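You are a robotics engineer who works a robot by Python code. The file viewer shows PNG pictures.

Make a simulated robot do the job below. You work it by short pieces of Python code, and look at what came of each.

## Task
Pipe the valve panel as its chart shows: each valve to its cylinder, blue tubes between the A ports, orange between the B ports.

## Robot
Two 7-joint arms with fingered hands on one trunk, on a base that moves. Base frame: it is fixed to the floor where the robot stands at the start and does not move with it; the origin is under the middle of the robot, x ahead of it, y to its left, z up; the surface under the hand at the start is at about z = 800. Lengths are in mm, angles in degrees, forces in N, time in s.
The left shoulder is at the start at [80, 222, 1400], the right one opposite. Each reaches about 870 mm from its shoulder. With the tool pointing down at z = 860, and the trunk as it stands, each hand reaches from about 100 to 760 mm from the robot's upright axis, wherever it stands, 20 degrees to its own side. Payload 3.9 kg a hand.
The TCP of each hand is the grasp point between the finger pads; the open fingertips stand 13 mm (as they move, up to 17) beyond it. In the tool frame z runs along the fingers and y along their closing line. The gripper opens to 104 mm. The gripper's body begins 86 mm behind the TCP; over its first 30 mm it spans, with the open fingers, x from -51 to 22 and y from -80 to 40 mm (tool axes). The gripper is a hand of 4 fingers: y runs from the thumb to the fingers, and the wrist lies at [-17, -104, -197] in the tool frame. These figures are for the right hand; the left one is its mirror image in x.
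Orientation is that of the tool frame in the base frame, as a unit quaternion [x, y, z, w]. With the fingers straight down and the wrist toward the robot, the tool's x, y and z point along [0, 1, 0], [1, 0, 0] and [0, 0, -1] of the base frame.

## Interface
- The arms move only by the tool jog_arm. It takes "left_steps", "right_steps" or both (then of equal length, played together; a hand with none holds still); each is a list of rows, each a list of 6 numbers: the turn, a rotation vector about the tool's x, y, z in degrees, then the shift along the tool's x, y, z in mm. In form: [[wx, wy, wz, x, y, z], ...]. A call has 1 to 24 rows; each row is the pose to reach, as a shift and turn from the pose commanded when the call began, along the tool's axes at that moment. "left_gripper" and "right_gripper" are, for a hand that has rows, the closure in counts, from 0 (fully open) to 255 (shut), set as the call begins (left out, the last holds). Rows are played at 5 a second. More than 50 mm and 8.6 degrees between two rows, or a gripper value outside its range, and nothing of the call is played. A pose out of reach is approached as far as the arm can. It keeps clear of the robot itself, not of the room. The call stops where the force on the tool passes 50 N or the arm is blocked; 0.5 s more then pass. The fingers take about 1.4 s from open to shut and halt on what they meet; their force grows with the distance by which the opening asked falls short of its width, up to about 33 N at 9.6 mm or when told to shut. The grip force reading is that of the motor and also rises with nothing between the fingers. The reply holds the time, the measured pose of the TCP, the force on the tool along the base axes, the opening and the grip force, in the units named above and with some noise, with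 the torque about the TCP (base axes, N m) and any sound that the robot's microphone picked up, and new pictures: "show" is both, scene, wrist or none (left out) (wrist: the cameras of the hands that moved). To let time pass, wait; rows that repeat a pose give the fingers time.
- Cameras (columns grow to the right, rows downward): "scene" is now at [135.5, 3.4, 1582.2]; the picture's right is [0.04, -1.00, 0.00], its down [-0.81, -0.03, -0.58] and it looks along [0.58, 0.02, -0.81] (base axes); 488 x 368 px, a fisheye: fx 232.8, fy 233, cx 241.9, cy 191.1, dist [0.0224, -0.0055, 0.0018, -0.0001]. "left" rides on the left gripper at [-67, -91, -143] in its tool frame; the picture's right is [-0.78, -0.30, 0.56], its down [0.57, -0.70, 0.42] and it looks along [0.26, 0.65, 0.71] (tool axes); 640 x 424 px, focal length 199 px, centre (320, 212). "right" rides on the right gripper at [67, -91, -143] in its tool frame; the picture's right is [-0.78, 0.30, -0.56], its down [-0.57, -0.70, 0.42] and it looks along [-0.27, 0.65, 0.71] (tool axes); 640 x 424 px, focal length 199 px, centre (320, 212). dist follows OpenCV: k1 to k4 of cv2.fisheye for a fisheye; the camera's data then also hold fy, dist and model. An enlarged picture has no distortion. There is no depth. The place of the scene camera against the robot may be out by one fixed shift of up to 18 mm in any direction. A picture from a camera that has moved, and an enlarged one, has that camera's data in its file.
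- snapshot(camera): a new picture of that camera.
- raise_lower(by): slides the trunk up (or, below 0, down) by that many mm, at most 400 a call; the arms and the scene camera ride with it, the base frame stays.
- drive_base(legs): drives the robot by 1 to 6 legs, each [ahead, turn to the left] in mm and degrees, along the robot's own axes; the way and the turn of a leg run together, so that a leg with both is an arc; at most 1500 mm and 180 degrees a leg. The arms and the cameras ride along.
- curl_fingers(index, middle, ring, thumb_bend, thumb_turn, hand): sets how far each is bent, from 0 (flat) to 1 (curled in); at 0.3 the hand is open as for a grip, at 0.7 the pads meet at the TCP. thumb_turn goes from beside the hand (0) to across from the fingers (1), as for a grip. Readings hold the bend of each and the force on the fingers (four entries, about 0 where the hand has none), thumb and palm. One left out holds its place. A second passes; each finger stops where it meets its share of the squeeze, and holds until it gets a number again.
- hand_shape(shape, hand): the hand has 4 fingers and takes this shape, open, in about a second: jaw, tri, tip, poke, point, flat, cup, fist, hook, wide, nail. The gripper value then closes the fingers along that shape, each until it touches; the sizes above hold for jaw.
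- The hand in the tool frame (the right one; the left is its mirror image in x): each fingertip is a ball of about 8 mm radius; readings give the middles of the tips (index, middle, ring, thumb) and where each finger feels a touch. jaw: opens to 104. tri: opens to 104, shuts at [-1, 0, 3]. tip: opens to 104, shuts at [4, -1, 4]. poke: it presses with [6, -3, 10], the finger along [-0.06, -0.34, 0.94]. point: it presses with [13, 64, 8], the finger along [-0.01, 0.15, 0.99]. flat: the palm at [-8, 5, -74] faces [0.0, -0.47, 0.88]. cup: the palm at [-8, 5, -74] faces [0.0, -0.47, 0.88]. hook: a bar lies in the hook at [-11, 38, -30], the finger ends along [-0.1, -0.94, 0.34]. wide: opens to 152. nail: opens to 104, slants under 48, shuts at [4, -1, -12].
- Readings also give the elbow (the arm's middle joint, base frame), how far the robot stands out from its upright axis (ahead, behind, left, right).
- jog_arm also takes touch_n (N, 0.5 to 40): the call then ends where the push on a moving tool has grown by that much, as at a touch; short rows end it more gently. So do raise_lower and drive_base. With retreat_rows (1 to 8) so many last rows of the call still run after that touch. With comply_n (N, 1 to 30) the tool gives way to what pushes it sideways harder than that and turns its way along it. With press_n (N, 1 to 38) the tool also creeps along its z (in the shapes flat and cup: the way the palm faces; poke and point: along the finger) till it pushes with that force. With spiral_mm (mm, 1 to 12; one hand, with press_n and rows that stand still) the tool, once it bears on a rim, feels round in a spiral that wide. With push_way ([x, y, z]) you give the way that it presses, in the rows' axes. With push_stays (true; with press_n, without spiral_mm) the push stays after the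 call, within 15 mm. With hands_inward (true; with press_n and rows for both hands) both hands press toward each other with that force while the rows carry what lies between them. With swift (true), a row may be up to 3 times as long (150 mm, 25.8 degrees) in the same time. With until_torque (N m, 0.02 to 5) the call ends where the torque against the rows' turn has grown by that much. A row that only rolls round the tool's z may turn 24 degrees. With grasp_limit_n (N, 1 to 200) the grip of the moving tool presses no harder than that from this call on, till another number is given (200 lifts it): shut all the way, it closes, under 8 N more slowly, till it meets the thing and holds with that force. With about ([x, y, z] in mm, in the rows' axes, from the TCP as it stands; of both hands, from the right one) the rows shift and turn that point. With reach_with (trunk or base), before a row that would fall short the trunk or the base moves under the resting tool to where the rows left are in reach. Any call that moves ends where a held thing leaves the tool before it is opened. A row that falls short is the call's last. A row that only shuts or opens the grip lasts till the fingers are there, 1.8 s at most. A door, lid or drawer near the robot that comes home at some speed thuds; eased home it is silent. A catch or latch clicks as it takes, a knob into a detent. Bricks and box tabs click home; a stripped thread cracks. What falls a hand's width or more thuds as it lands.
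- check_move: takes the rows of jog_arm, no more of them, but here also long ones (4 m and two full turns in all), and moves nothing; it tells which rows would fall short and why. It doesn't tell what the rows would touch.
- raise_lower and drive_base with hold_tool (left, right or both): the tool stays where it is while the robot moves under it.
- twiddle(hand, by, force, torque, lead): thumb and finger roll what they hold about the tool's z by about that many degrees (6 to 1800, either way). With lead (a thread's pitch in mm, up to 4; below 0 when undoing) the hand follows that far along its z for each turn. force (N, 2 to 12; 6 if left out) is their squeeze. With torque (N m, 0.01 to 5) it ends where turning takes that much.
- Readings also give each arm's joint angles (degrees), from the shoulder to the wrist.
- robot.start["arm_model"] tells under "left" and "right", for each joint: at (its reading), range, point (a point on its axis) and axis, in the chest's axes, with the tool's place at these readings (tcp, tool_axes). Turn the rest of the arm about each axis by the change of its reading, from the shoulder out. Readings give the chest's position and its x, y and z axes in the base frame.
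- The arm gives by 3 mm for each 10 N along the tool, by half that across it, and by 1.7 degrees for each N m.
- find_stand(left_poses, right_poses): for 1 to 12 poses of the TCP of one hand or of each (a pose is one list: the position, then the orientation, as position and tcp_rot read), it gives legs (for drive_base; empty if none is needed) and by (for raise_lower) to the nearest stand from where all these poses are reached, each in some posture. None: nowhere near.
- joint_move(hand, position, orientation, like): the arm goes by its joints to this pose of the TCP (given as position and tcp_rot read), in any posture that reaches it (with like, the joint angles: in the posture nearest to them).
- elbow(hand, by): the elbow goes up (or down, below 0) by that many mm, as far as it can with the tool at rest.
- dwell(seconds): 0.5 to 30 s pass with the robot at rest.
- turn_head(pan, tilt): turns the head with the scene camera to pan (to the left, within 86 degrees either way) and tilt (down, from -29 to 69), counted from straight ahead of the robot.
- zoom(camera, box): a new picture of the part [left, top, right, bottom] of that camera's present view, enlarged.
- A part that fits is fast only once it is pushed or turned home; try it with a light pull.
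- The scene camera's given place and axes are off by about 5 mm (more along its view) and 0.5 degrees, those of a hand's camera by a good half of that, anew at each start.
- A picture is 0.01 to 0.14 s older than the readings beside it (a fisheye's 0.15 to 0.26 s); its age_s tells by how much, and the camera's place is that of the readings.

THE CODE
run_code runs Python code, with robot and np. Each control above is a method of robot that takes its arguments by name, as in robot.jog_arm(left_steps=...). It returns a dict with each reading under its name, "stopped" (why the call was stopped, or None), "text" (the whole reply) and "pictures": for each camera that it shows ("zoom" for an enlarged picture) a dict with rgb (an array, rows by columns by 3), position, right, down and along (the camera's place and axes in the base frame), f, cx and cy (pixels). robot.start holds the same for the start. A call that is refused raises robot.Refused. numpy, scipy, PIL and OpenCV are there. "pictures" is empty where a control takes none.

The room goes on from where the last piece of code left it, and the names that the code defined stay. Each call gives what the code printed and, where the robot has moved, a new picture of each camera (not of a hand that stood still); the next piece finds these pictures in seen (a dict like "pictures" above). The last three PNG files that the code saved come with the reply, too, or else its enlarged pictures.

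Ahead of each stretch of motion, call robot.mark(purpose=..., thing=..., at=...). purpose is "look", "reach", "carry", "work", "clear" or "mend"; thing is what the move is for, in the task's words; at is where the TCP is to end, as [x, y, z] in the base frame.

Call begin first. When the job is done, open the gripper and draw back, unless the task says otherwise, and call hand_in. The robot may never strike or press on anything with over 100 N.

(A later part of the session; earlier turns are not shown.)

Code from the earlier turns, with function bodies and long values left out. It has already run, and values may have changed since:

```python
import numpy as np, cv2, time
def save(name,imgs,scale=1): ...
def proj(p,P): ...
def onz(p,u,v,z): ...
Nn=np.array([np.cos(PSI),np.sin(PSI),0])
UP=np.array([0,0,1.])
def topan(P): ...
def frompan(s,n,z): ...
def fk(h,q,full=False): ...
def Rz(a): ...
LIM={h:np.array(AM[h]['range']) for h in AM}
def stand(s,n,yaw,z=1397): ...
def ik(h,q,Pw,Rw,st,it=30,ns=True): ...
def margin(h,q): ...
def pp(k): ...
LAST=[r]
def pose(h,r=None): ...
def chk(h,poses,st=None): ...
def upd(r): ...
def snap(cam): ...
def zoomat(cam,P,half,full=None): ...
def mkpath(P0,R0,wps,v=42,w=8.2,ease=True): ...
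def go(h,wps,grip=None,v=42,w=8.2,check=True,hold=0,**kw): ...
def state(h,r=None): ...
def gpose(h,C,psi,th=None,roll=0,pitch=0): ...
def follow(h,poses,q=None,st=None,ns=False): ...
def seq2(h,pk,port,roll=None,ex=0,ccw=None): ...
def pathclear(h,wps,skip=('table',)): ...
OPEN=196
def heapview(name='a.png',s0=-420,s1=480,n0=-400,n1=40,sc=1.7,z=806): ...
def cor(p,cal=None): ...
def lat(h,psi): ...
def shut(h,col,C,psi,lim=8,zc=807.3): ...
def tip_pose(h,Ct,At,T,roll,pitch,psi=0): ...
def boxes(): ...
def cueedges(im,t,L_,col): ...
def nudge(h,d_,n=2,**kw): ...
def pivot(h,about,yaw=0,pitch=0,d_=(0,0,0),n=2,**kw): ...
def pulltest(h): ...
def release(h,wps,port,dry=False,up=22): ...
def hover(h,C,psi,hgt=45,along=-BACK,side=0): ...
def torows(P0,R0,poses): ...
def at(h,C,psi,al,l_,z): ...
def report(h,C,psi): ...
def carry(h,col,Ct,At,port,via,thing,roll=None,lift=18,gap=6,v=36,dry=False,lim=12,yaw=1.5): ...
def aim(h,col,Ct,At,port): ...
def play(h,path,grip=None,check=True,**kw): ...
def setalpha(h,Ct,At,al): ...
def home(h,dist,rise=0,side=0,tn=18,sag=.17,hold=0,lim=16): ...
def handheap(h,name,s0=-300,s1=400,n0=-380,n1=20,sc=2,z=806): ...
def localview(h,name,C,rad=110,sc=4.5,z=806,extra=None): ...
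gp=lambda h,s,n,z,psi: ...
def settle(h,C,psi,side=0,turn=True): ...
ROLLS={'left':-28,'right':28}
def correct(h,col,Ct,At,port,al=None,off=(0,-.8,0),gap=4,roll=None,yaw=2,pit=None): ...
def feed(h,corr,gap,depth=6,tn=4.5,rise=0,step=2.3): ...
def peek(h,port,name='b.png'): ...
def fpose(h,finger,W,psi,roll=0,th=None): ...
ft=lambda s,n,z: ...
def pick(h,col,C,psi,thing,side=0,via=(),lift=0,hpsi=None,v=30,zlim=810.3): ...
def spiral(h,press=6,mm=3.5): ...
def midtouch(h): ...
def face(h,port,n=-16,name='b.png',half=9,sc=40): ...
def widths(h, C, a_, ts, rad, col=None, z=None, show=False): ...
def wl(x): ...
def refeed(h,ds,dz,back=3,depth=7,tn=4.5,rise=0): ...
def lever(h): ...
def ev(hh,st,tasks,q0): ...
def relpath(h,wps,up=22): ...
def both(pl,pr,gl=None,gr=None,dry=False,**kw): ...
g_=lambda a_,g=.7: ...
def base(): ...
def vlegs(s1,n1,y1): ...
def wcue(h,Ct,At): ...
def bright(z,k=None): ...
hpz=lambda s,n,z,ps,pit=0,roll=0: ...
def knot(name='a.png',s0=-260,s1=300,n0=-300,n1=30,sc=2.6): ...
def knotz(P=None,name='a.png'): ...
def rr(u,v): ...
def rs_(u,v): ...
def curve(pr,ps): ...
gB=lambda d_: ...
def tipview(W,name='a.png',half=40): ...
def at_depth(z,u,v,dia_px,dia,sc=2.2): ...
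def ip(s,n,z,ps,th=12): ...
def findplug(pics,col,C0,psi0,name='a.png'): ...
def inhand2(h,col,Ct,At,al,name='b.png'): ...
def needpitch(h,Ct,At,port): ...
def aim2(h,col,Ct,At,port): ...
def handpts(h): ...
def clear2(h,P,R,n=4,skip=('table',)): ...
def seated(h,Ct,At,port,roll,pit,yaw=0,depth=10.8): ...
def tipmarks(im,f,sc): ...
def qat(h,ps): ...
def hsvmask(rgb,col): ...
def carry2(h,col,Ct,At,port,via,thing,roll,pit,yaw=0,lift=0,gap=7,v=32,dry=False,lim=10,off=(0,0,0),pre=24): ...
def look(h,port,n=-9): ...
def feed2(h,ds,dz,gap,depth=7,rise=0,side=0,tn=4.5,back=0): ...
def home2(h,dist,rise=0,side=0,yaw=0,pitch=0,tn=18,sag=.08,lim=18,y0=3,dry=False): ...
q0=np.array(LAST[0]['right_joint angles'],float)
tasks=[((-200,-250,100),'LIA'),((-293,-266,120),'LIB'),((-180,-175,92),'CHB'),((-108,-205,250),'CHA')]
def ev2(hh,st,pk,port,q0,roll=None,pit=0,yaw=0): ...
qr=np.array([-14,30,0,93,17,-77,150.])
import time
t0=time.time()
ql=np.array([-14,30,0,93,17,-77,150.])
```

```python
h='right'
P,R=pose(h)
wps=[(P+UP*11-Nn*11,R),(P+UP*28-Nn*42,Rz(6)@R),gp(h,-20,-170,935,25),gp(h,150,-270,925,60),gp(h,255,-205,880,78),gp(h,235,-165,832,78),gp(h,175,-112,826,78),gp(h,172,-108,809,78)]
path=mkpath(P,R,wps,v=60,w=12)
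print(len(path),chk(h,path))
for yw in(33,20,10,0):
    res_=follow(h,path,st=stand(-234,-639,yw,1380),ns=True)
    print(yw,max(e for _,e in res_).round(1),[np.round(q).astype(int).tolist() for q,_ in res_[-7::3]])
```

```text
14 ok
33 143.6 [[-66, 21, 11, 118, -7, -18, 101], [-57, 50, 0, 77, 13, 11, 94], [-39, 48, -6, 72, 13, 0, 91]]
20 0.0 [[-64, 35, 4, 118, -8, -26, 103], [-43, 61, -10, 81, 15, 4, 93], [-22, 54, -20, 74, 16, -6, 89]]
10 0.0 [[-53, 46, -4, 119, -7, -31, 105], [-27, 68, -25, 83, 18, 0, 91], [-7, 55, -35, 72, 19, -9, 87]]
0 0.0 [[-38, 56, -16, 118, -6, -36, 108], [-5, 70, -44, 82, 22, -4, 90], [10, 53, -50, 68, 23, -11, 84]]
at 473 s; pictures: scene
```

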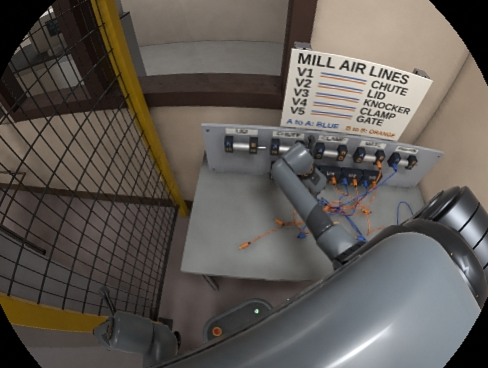

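```python
P,R=pose(h)
wps=[(P+UP*11-Nn*11,R),(P+UP*28-Nn*42,Rz(6)@R),gp(h,-50,-150,945,55)]
path=[(P,R)]+mkpath(P,R,wps)
print([clear2(h,*p,n=1)[0] for p in path[:5]],chk(h,path),len(path))
robot.mark(purpose='clear',thing='plug in V2 B',at=wps[-1][0].tolist())
r=play(h,path,grip=207); state(h)
if not r['stopped']:
    robot.mark(purpose='reach',thing='free plug of the orange V4 tube',at=frompan(165,-108,807).tolist())
    r=upd(robot.drive_base(legs=[[0,-23]])); print(base()); state(h); state('left')
    r=upd(robot.turn_head(pan=-25,tilt=56))
    heapview('a.png',-340,480,-380,30,1.8)
```

```text
[(-3.8, 'thip', 'valves'), (15.6, 'thip', 'valves'), (45.2, 'ixdip', 'V3A'), (63.5, 'ixdip', 'V3A'), (80.3, 'ixdip', 'V3A')] ok 11
t 476.7 tcp [ -51.1 -148.7  933.4] F(s,n,z) [0.2 0.3 0.6] w 20.7 gf 0.0 ff [0.0, 0.0, 0.1, 0.1, 0.0, 0.0]
  tips [[9.1, 16.2, -12.2], [-10.5, -3.8, -45.2], [-29.5, -6.7, -54.6], [-0.2, -17.8, -13.0]] q [-46  34  -9 126 -18 -62 122] elbow [ 134.1 -549.3 1203.1]
  | right joints allow a turn about the tool's z of: [90.0, -350.0]
(np.float64(-234.3610511031889), np.float64(-640.6534634773947), np.float64(10.687115621697743))
t 478.5 tcp [ 120.  -255.   932.6] F(s,n,z) [-0.2 -0.7 -0.2] w 20.7 gf 0.0 ff [0.1, 0.1, 0.0, 0.0, 0.1, 0.1]
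  tips [[9.1, 16.2, -12.2], [-10.5, -3.8, -45.2], [-29.5, -6.7, -54.6], [-0.2, -17.8, -13.0]] q [-46  34  -9 126 -18 -62 122] elbow [ 141.5 -694.3 1203.9]
t 478.5 tcp [-562.1 -427.3  940.8] F(s,n,z) [-0.1 -0.9  0.1] w 24.7 gf 0.1 ff [0.1, 0.1, 0.0, 0.0, 0.0, 0.1]
  tips [[-8.5, 18.7, -12.7], [10.8, -2.7, -45.2], [30.1, -7.1, -53.1], [-0.2, -20.9, -12.6]] q [-43  22 -35 128 -43 -90 143] elbow [-501.6 -811.9 1165.7]
at 480 s; pictures: scene, right, left, a.png
```

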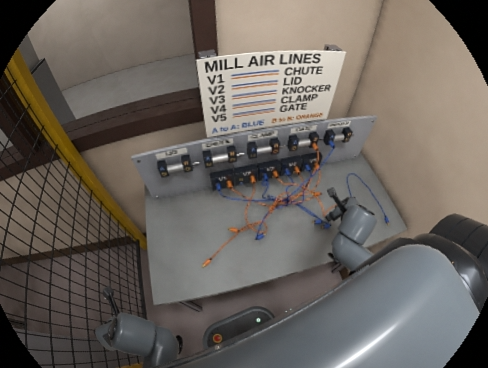

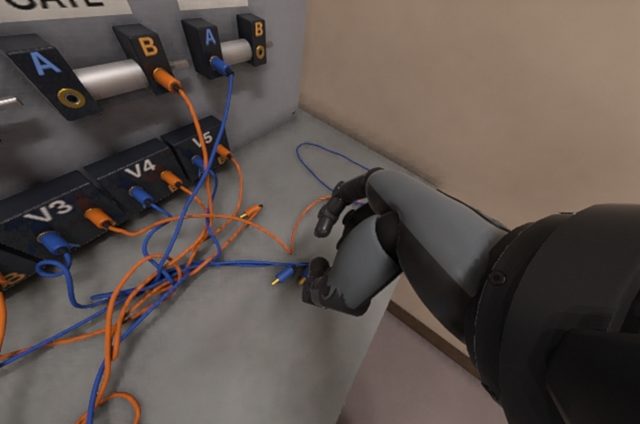

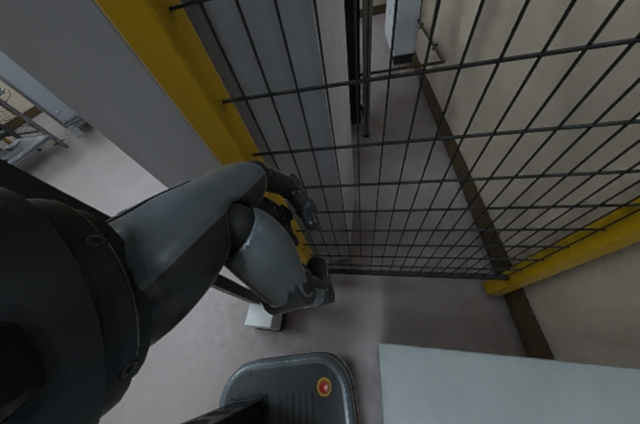

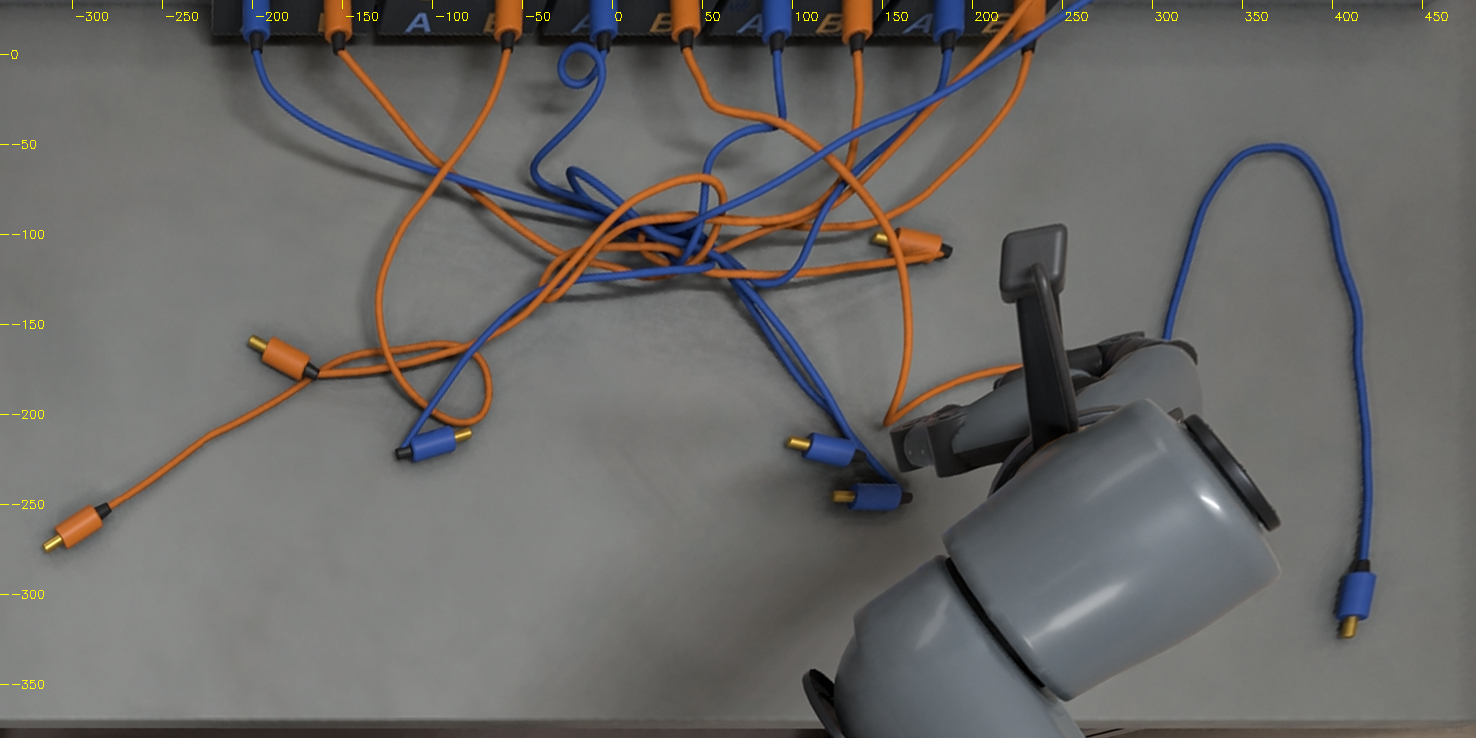

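```python
fl=snap(h); fs=snap('scene')
KZ=[zoomat(h,frompan(45,-118,828),36,fl),zoomat(h,frompan(-5,-100,822),36,fl),zoomat('scene',frompan(30,-112,820),14,fs)]
save('a.png',[g_(KZ[0]['rgb'],.6)],2.3); save('b.png',[g_(KZ[1]['rgb'],.6)],2.3); save('c.png',[g_(KZ[2]['rgb'],.65)],2.6)
print(topan(cor(fl)['position']),topan(cor(fs)['position']))
```

```text
[  46.6 -273.1 1102. ] [-238.8 -500.1 1549.8]
at 480 s; pictures: a.png, b.png, c.png
```

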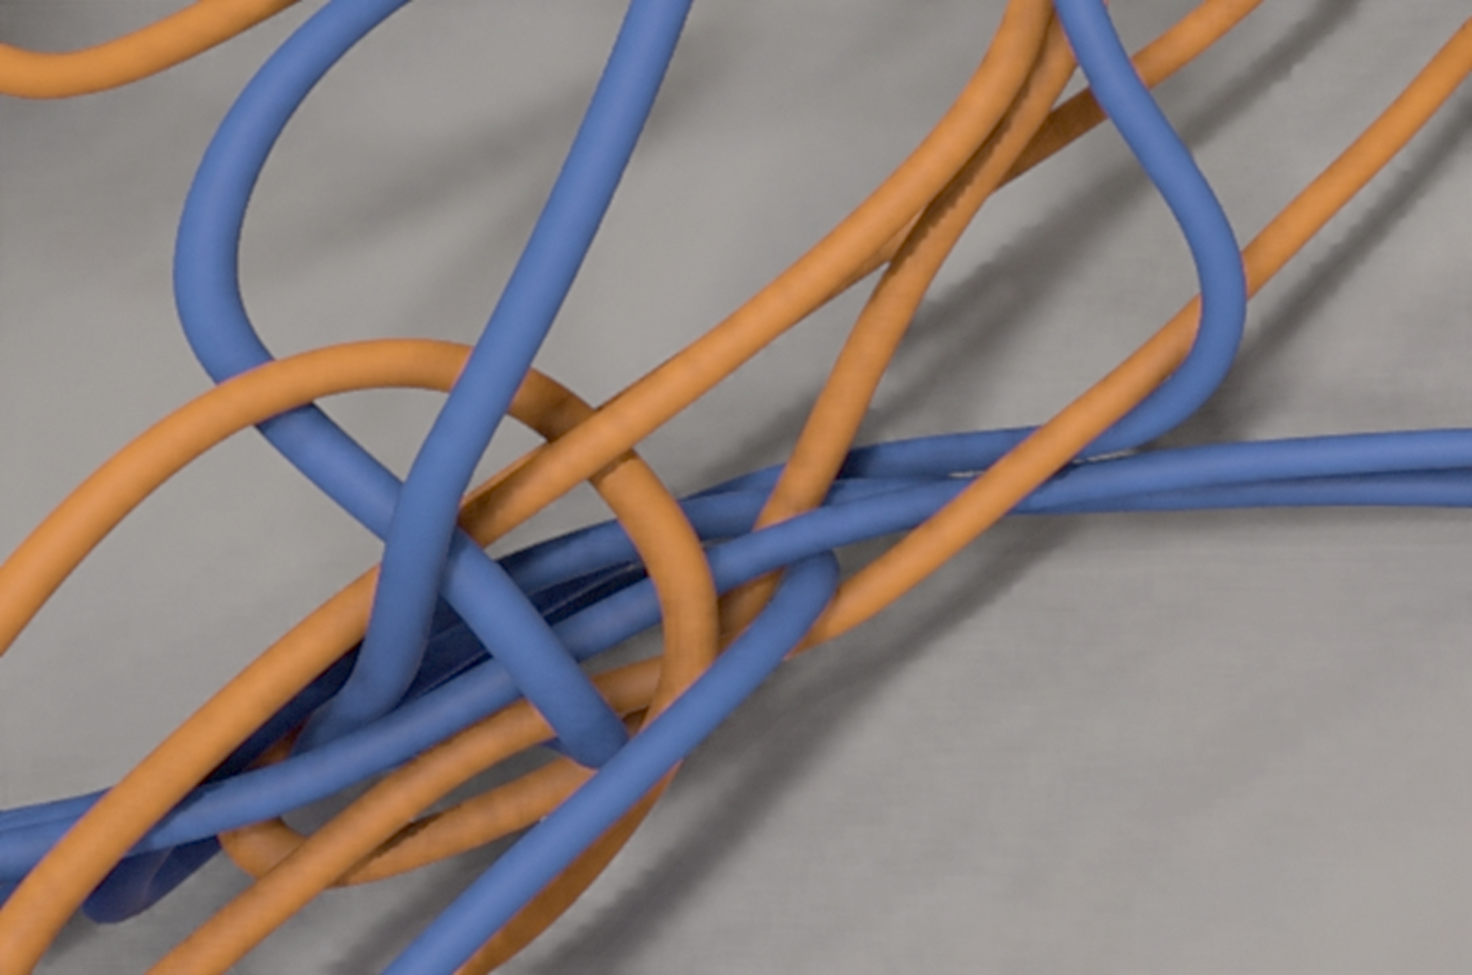

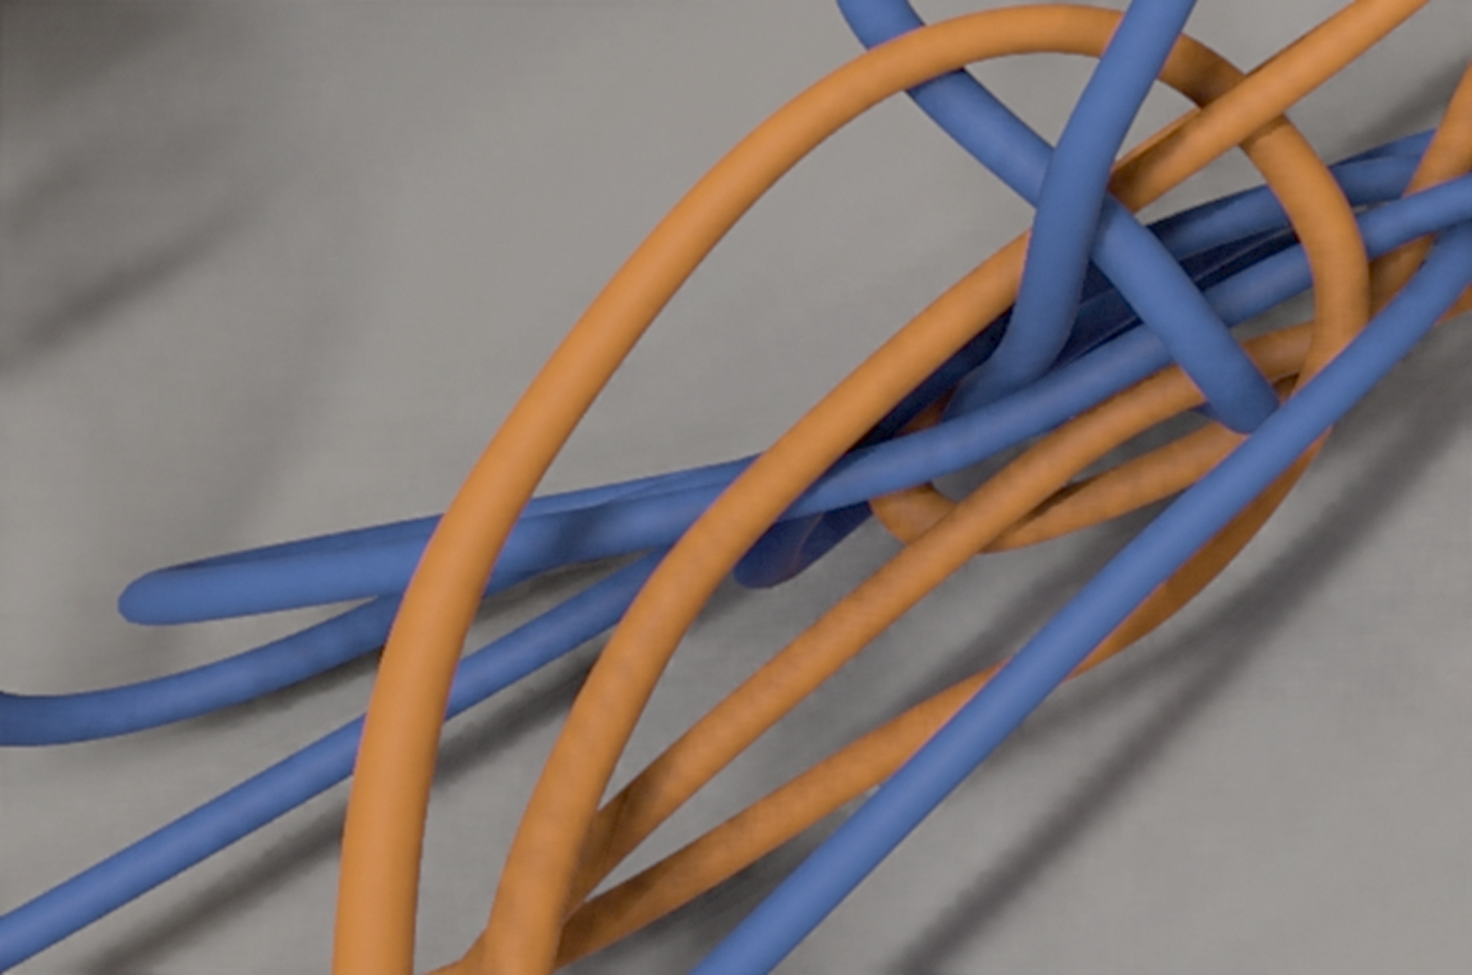

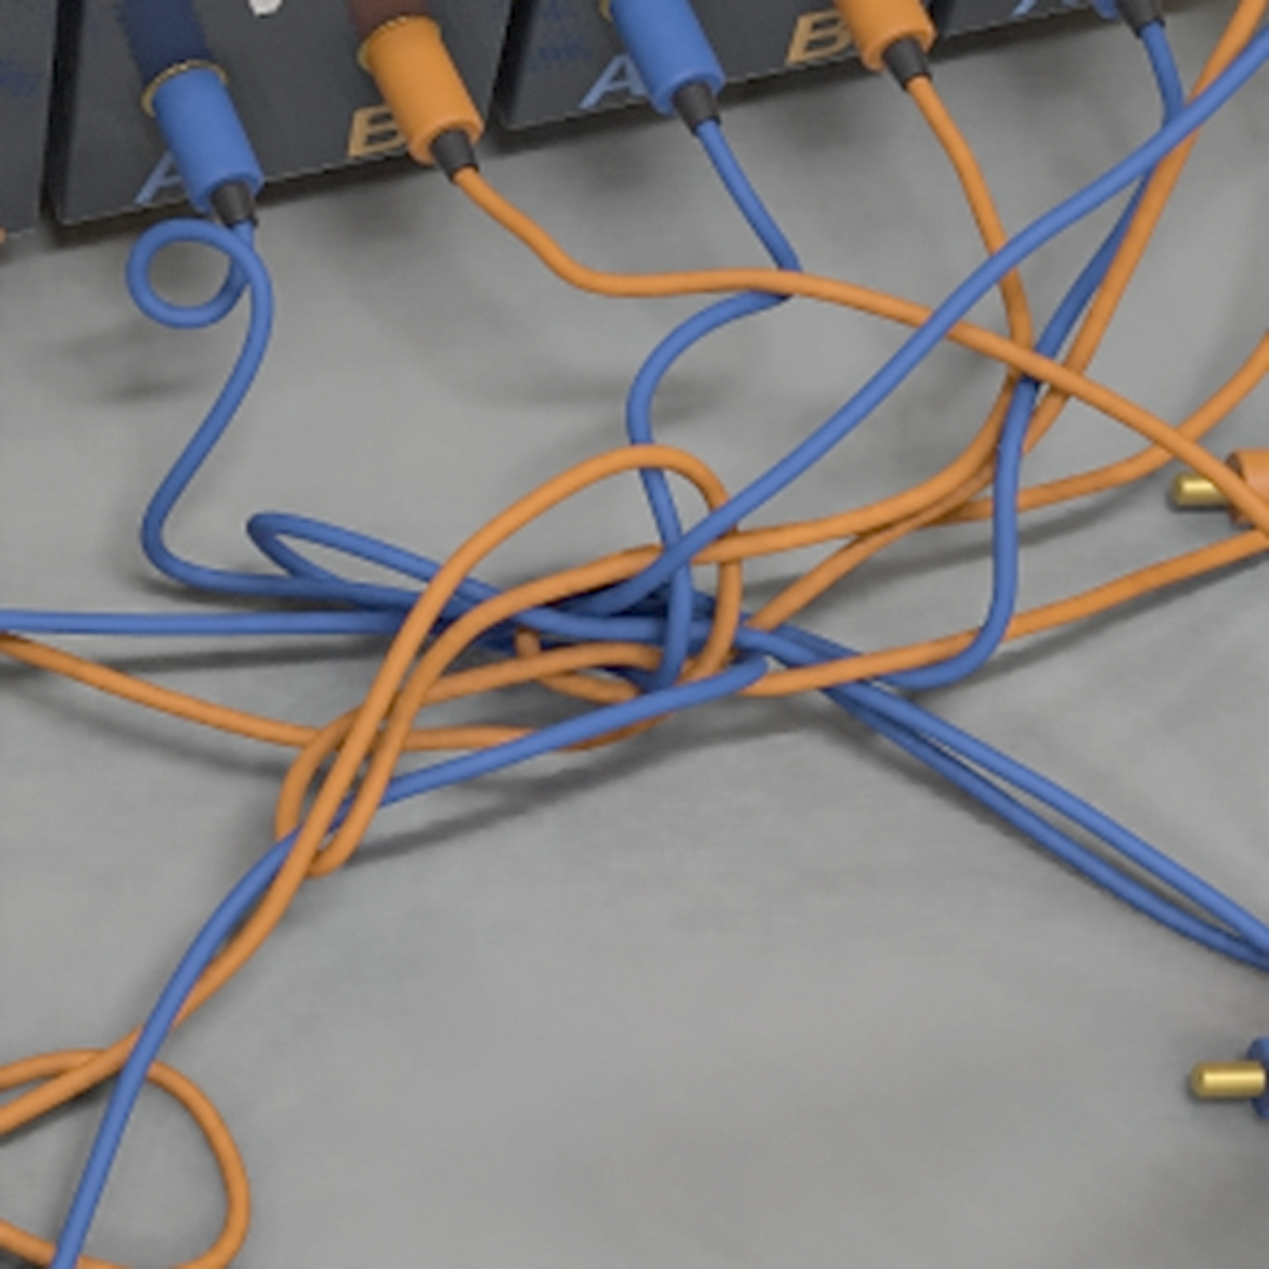

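```python
z1=zoomat(h,frompan(110,-190,812),36,fl); z2=zoomat('scene',frompan(125,-210,808),12,fs); z3=zoomat(h,frompan(165,-120,825),50,fl)
save('a.png',[g_(z1['rgb'],.6)],2.3); save('b.png',[g_(z2['rgb'],.65)],2.4); save('c.png',[g_(z3['rgb'],.6)],2.2)
```

```text
at 480 s; pictures: a.png, b.png, c.png
```

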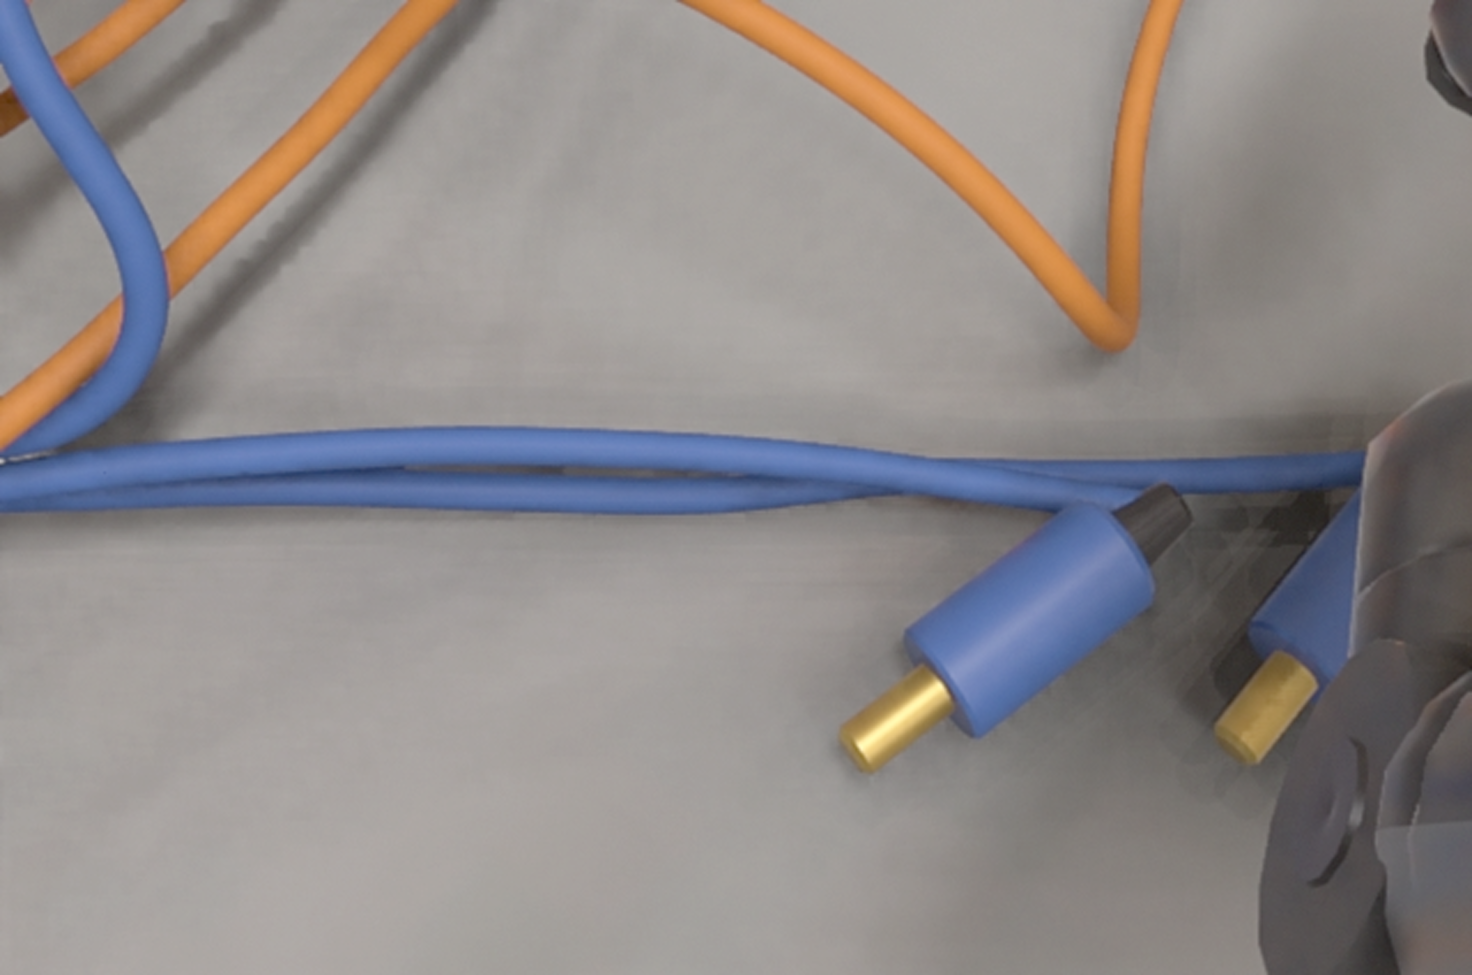

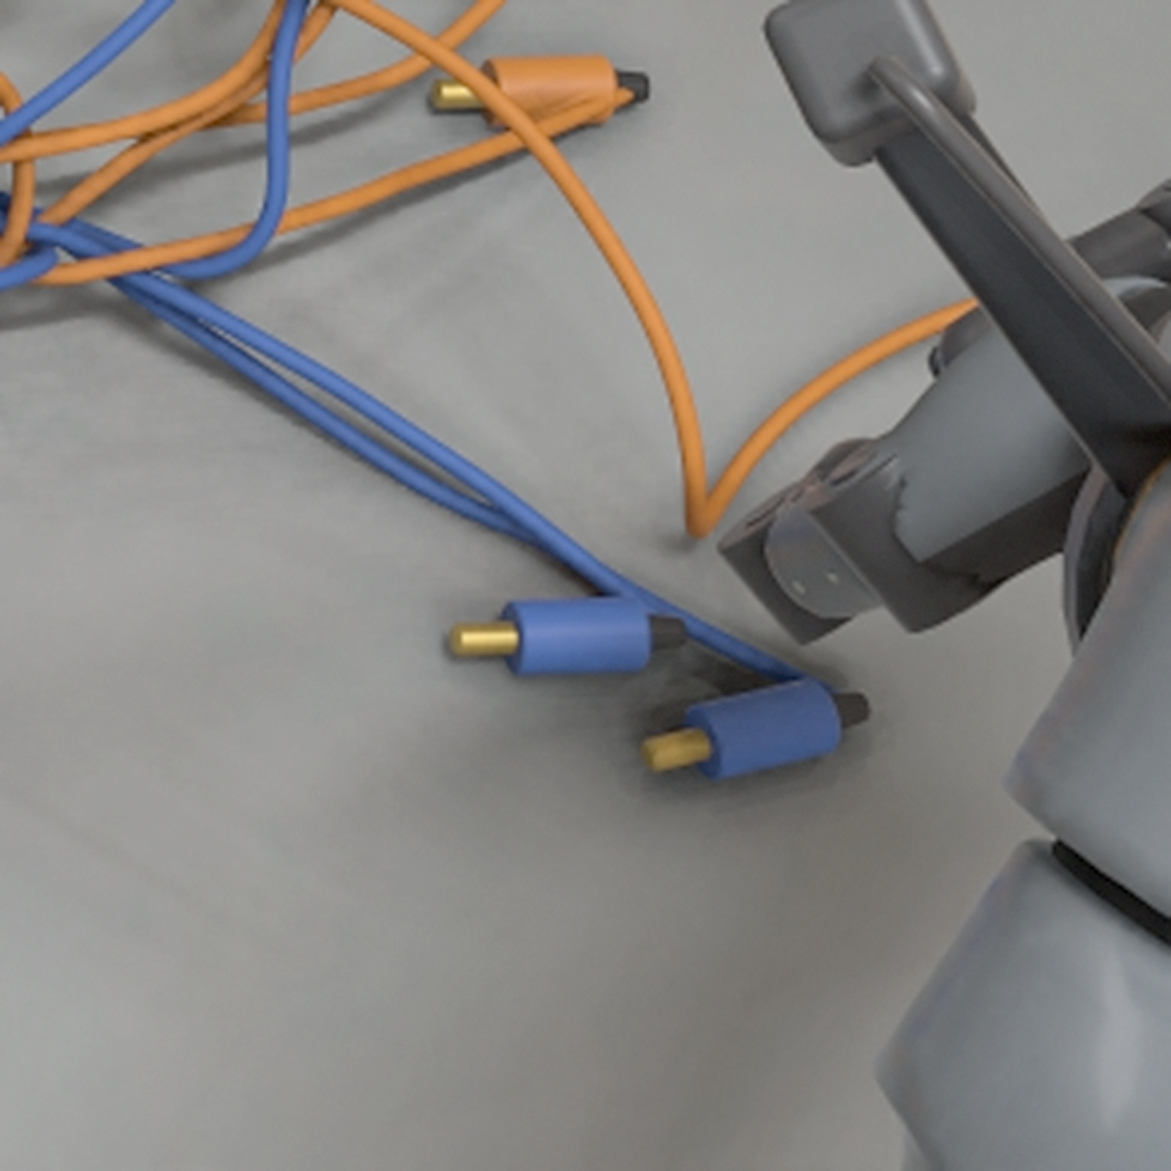

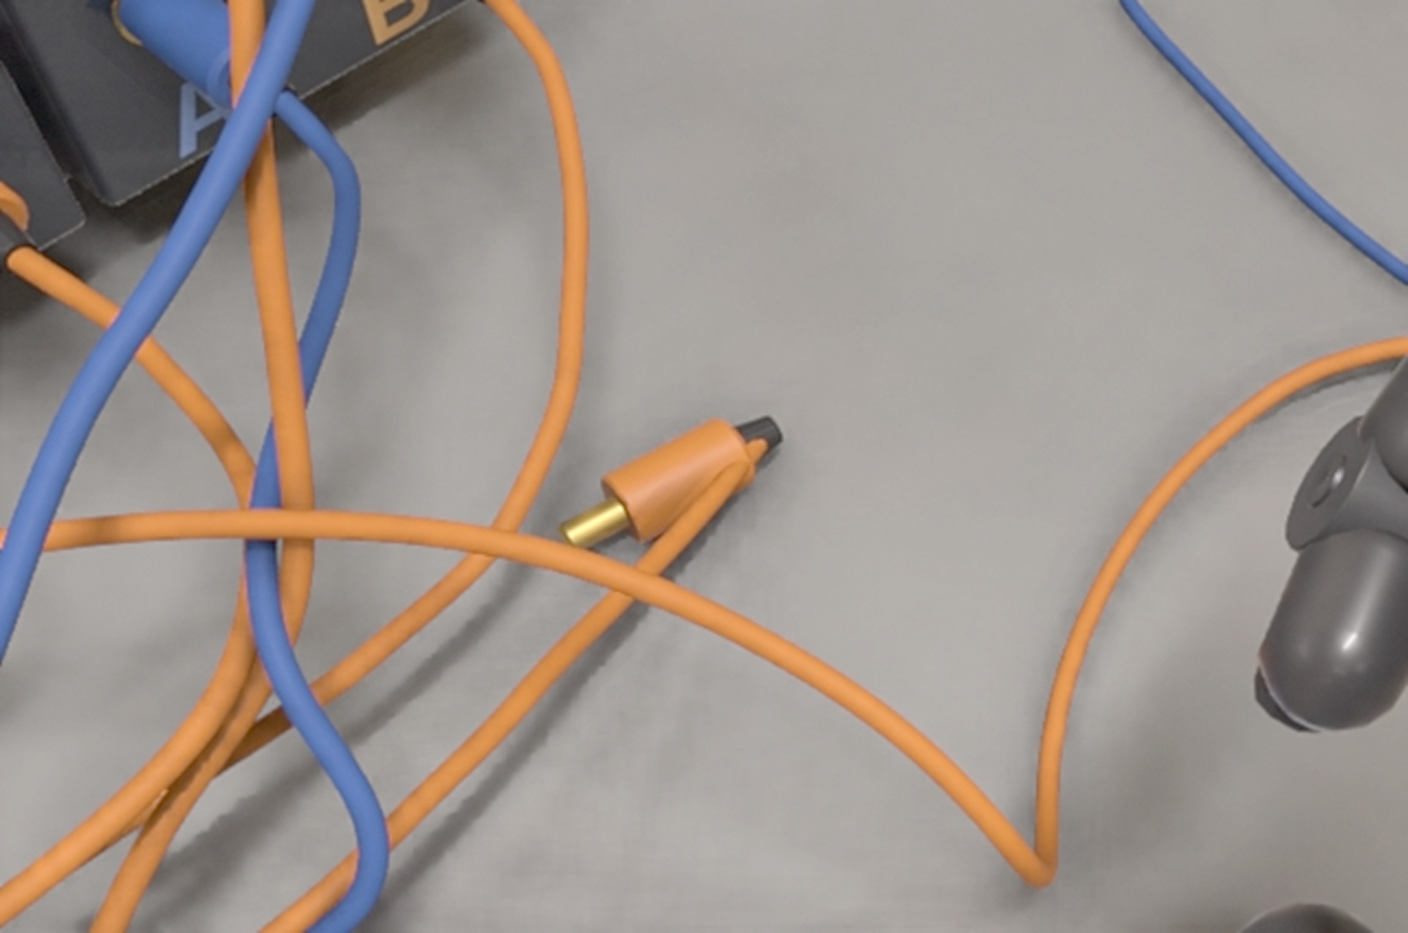

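```python
def curve3(pa,A,sa,pb,Bp,sb):
    pa,pb=cor(pa),cor(pb); Bp=np.array(Bp,float)/sb; t=np.linspace(0,len(Bp)-1,300); Bd=np.c_[np.interp(t,range(len(Bp)),Bp[:,0]),np.interp(t,range(len(Bp)),Bp[:,1])]; out=[]
    for u,v in np.array(A,float)/sa:
        zs=np.arange(800,980,.5); W=np.array([onz(pa,u,v,z) for z in zs]); uv=proj(pb,W); d=np.linalg.norm(uv[:,None]-Bd[None],axis=2).min(1); i=d.argmin()
        out.append(topan(W[i]).round(0).tolist()+[round(float(d[i]),1)])
    return out
print('O5',curve3(z2,[(400,25),(480,85),(540,140),(610,240),(660,340),(690,460),(700,530)],2.4,z3,[(0,540),(300,522),(500,540),(640,580),(800,670),(930,770),(1040,875)],2.2))
print('O3 low',curve3(z2,[(490,5),(430,60),(340,95),(260,112)],2.4,z3,[(500,5),(555,80),(578,220),(565,400),(510,520),(400,630),(260,735)],2.2))
C,psi=findplug([zoomat(h,frompan(168,-105,807),36,fl)],'O',frompan(168,-105,807),80,name='a.png')
```

```text
O5 [[102.0, -131.0, 890.0, 0.2], [117.0, -140.0, 878.0, 0.1], [123.0, -153.0, 877.0, 0.4], [129.0, -173.0, 871.0, 0.5], [132.0, -192.0, 864.0, 0.5], [140.0, -205.0, 839.0, 0.5], [147.0, -210.0, 818.0, 0.2]]
O3 low [[157.0, -92.0, 821.0, 0.2], [140.0, -102.0, 822.0, 0.2], [122.0, -101.0, 815.0, 0.2], [112.0, -93.0, 800.0, 0.9]]
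plug [ 168.1 -109.1  807.1] 76.6 36.0
at 480 s; pictures: a.png
```

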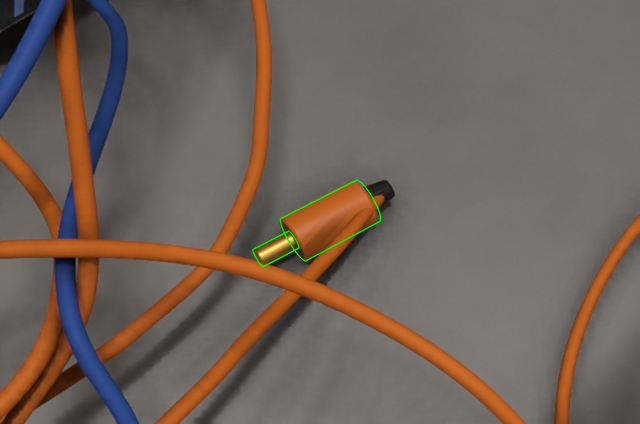

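```python
robot.mark(purpose='reach',thing='free plug of the orange V4 tube',at=C.tolist())
wps=[gp(h,205,-220,888,66),gp(h,198,-165,836,77),at(h,C,77,-7,-16,824),at(h,C,77,-6,-2.5,823)]
print(pathclear(h,wps))
r=go(h,wps,grip=OPEN,v=28); state(h)
C,psi=findplug([zoomat(h,C,40)],'O',C,psi); report(h,C,psi)
```

```text
(34.1, 'ixpip', 'plugV5B')
t 482.2 tcp [ 171.7 -112.3  810.9] F(s,n,z) [-0.2 -0.8  0. ] w 23.2 gf 0.1 ff [0.0, 0.0, 0.0, 0.1, 0.0, 0.1]
  tips [[9.2, 18.6, -10.9], [-10.5, -3.8, -45.2], [-29.5, -6.7, -54.6], [-0.1, -19.9, -12.9]] q [-11  58 -33  77  14 -10  94] elbow [ 209.4 -505.8 1211.7]
  | right joints allow a turn about the tool's z of: [130.0, -60.0]
plug [ 167.8 -107.3  807.1] 76.9 16.8
tips z [822.9 824.4] lat [ 16.1 -23.5] along [-6.4 -5. ] None [0.0, 0.0, 0.0, 0.1, 0.0, 0.1]
at 482 s; pictures: scene, right, a.png
```

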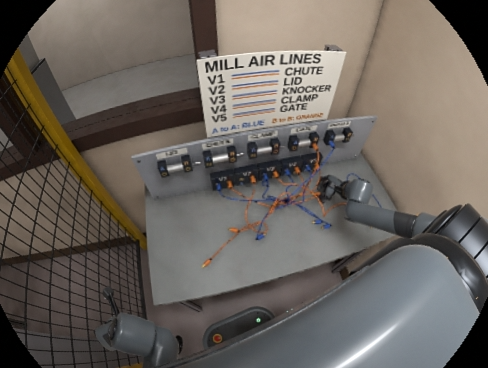

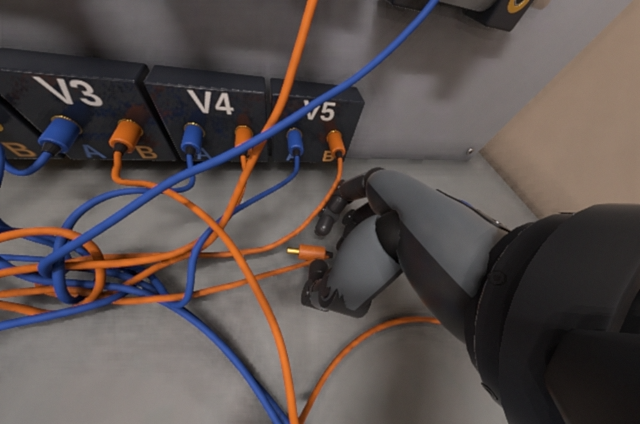

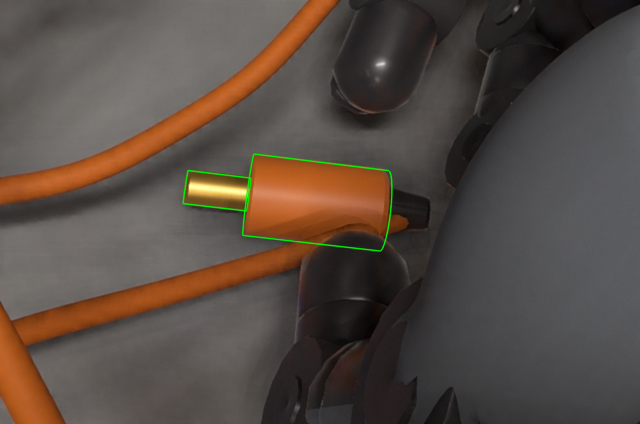

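```python
fl=snap(h); KZ2=[zoomat(h,frompan(50,-118,828),36,fl),zoomat(h,frompan(5,-100,822),36,fl)]
save('a.png',[g_(KZ2[0]['rgb'],.55)],2.3); save('c.png',[g_(KZ2[1]['rgb'],.55)],2.3)
z=settle(h,C,psi,side=-1.5); print(z)
if z<810.4: Ct,At,C,psi=shut(h,'O',C,psi)
```

```text
STOPPED: stopped in row 7 (right hand): the force on the tool changed by as much as was asked; the commanded pose now lies on the row's line, as far along as the tool got
tips z [808.6 809.3] lat [ 17.7 -21.2] along [-9.1 -7.1] [[181.0, -93.4, 800.9], None, None, None] [0.8, 0.1, 0.0, 0.0, 0.1, 0.0]
808.7789384055765
t 485.4 tcp [ 174.1 -110.9  795.3] F(s,n,z) [ 0.2 -0.7  5.3] w 9.3 gf 8.1 ff [5.7, 0.0, 0.0, 0.0, 7.3, 0.0]
  tips [[8.3, 8.3, -11.8], [-11.4, -3.5, -47.9], [-30.0, -7.3, -56.2], [0.7, -14.8, -14.5]] q [ -8  56 -34  72  14  -8  92] elbow [ 199.3 -499.8 1198.9]
  | right joints allow a turn about the tool's z of: [120.0, -60.0]
[[176.1, -105.8, 808.6], None, None, [173.6, -119.2, 805.2]]
plug [ 166.  -108.3  807.3] 81.0 14.8
[12.4 -2.6 -7.5] [0.851, -0.335, 0.403]
at 485 s; pictures: scene, right, a.png, c.png, b.png
```

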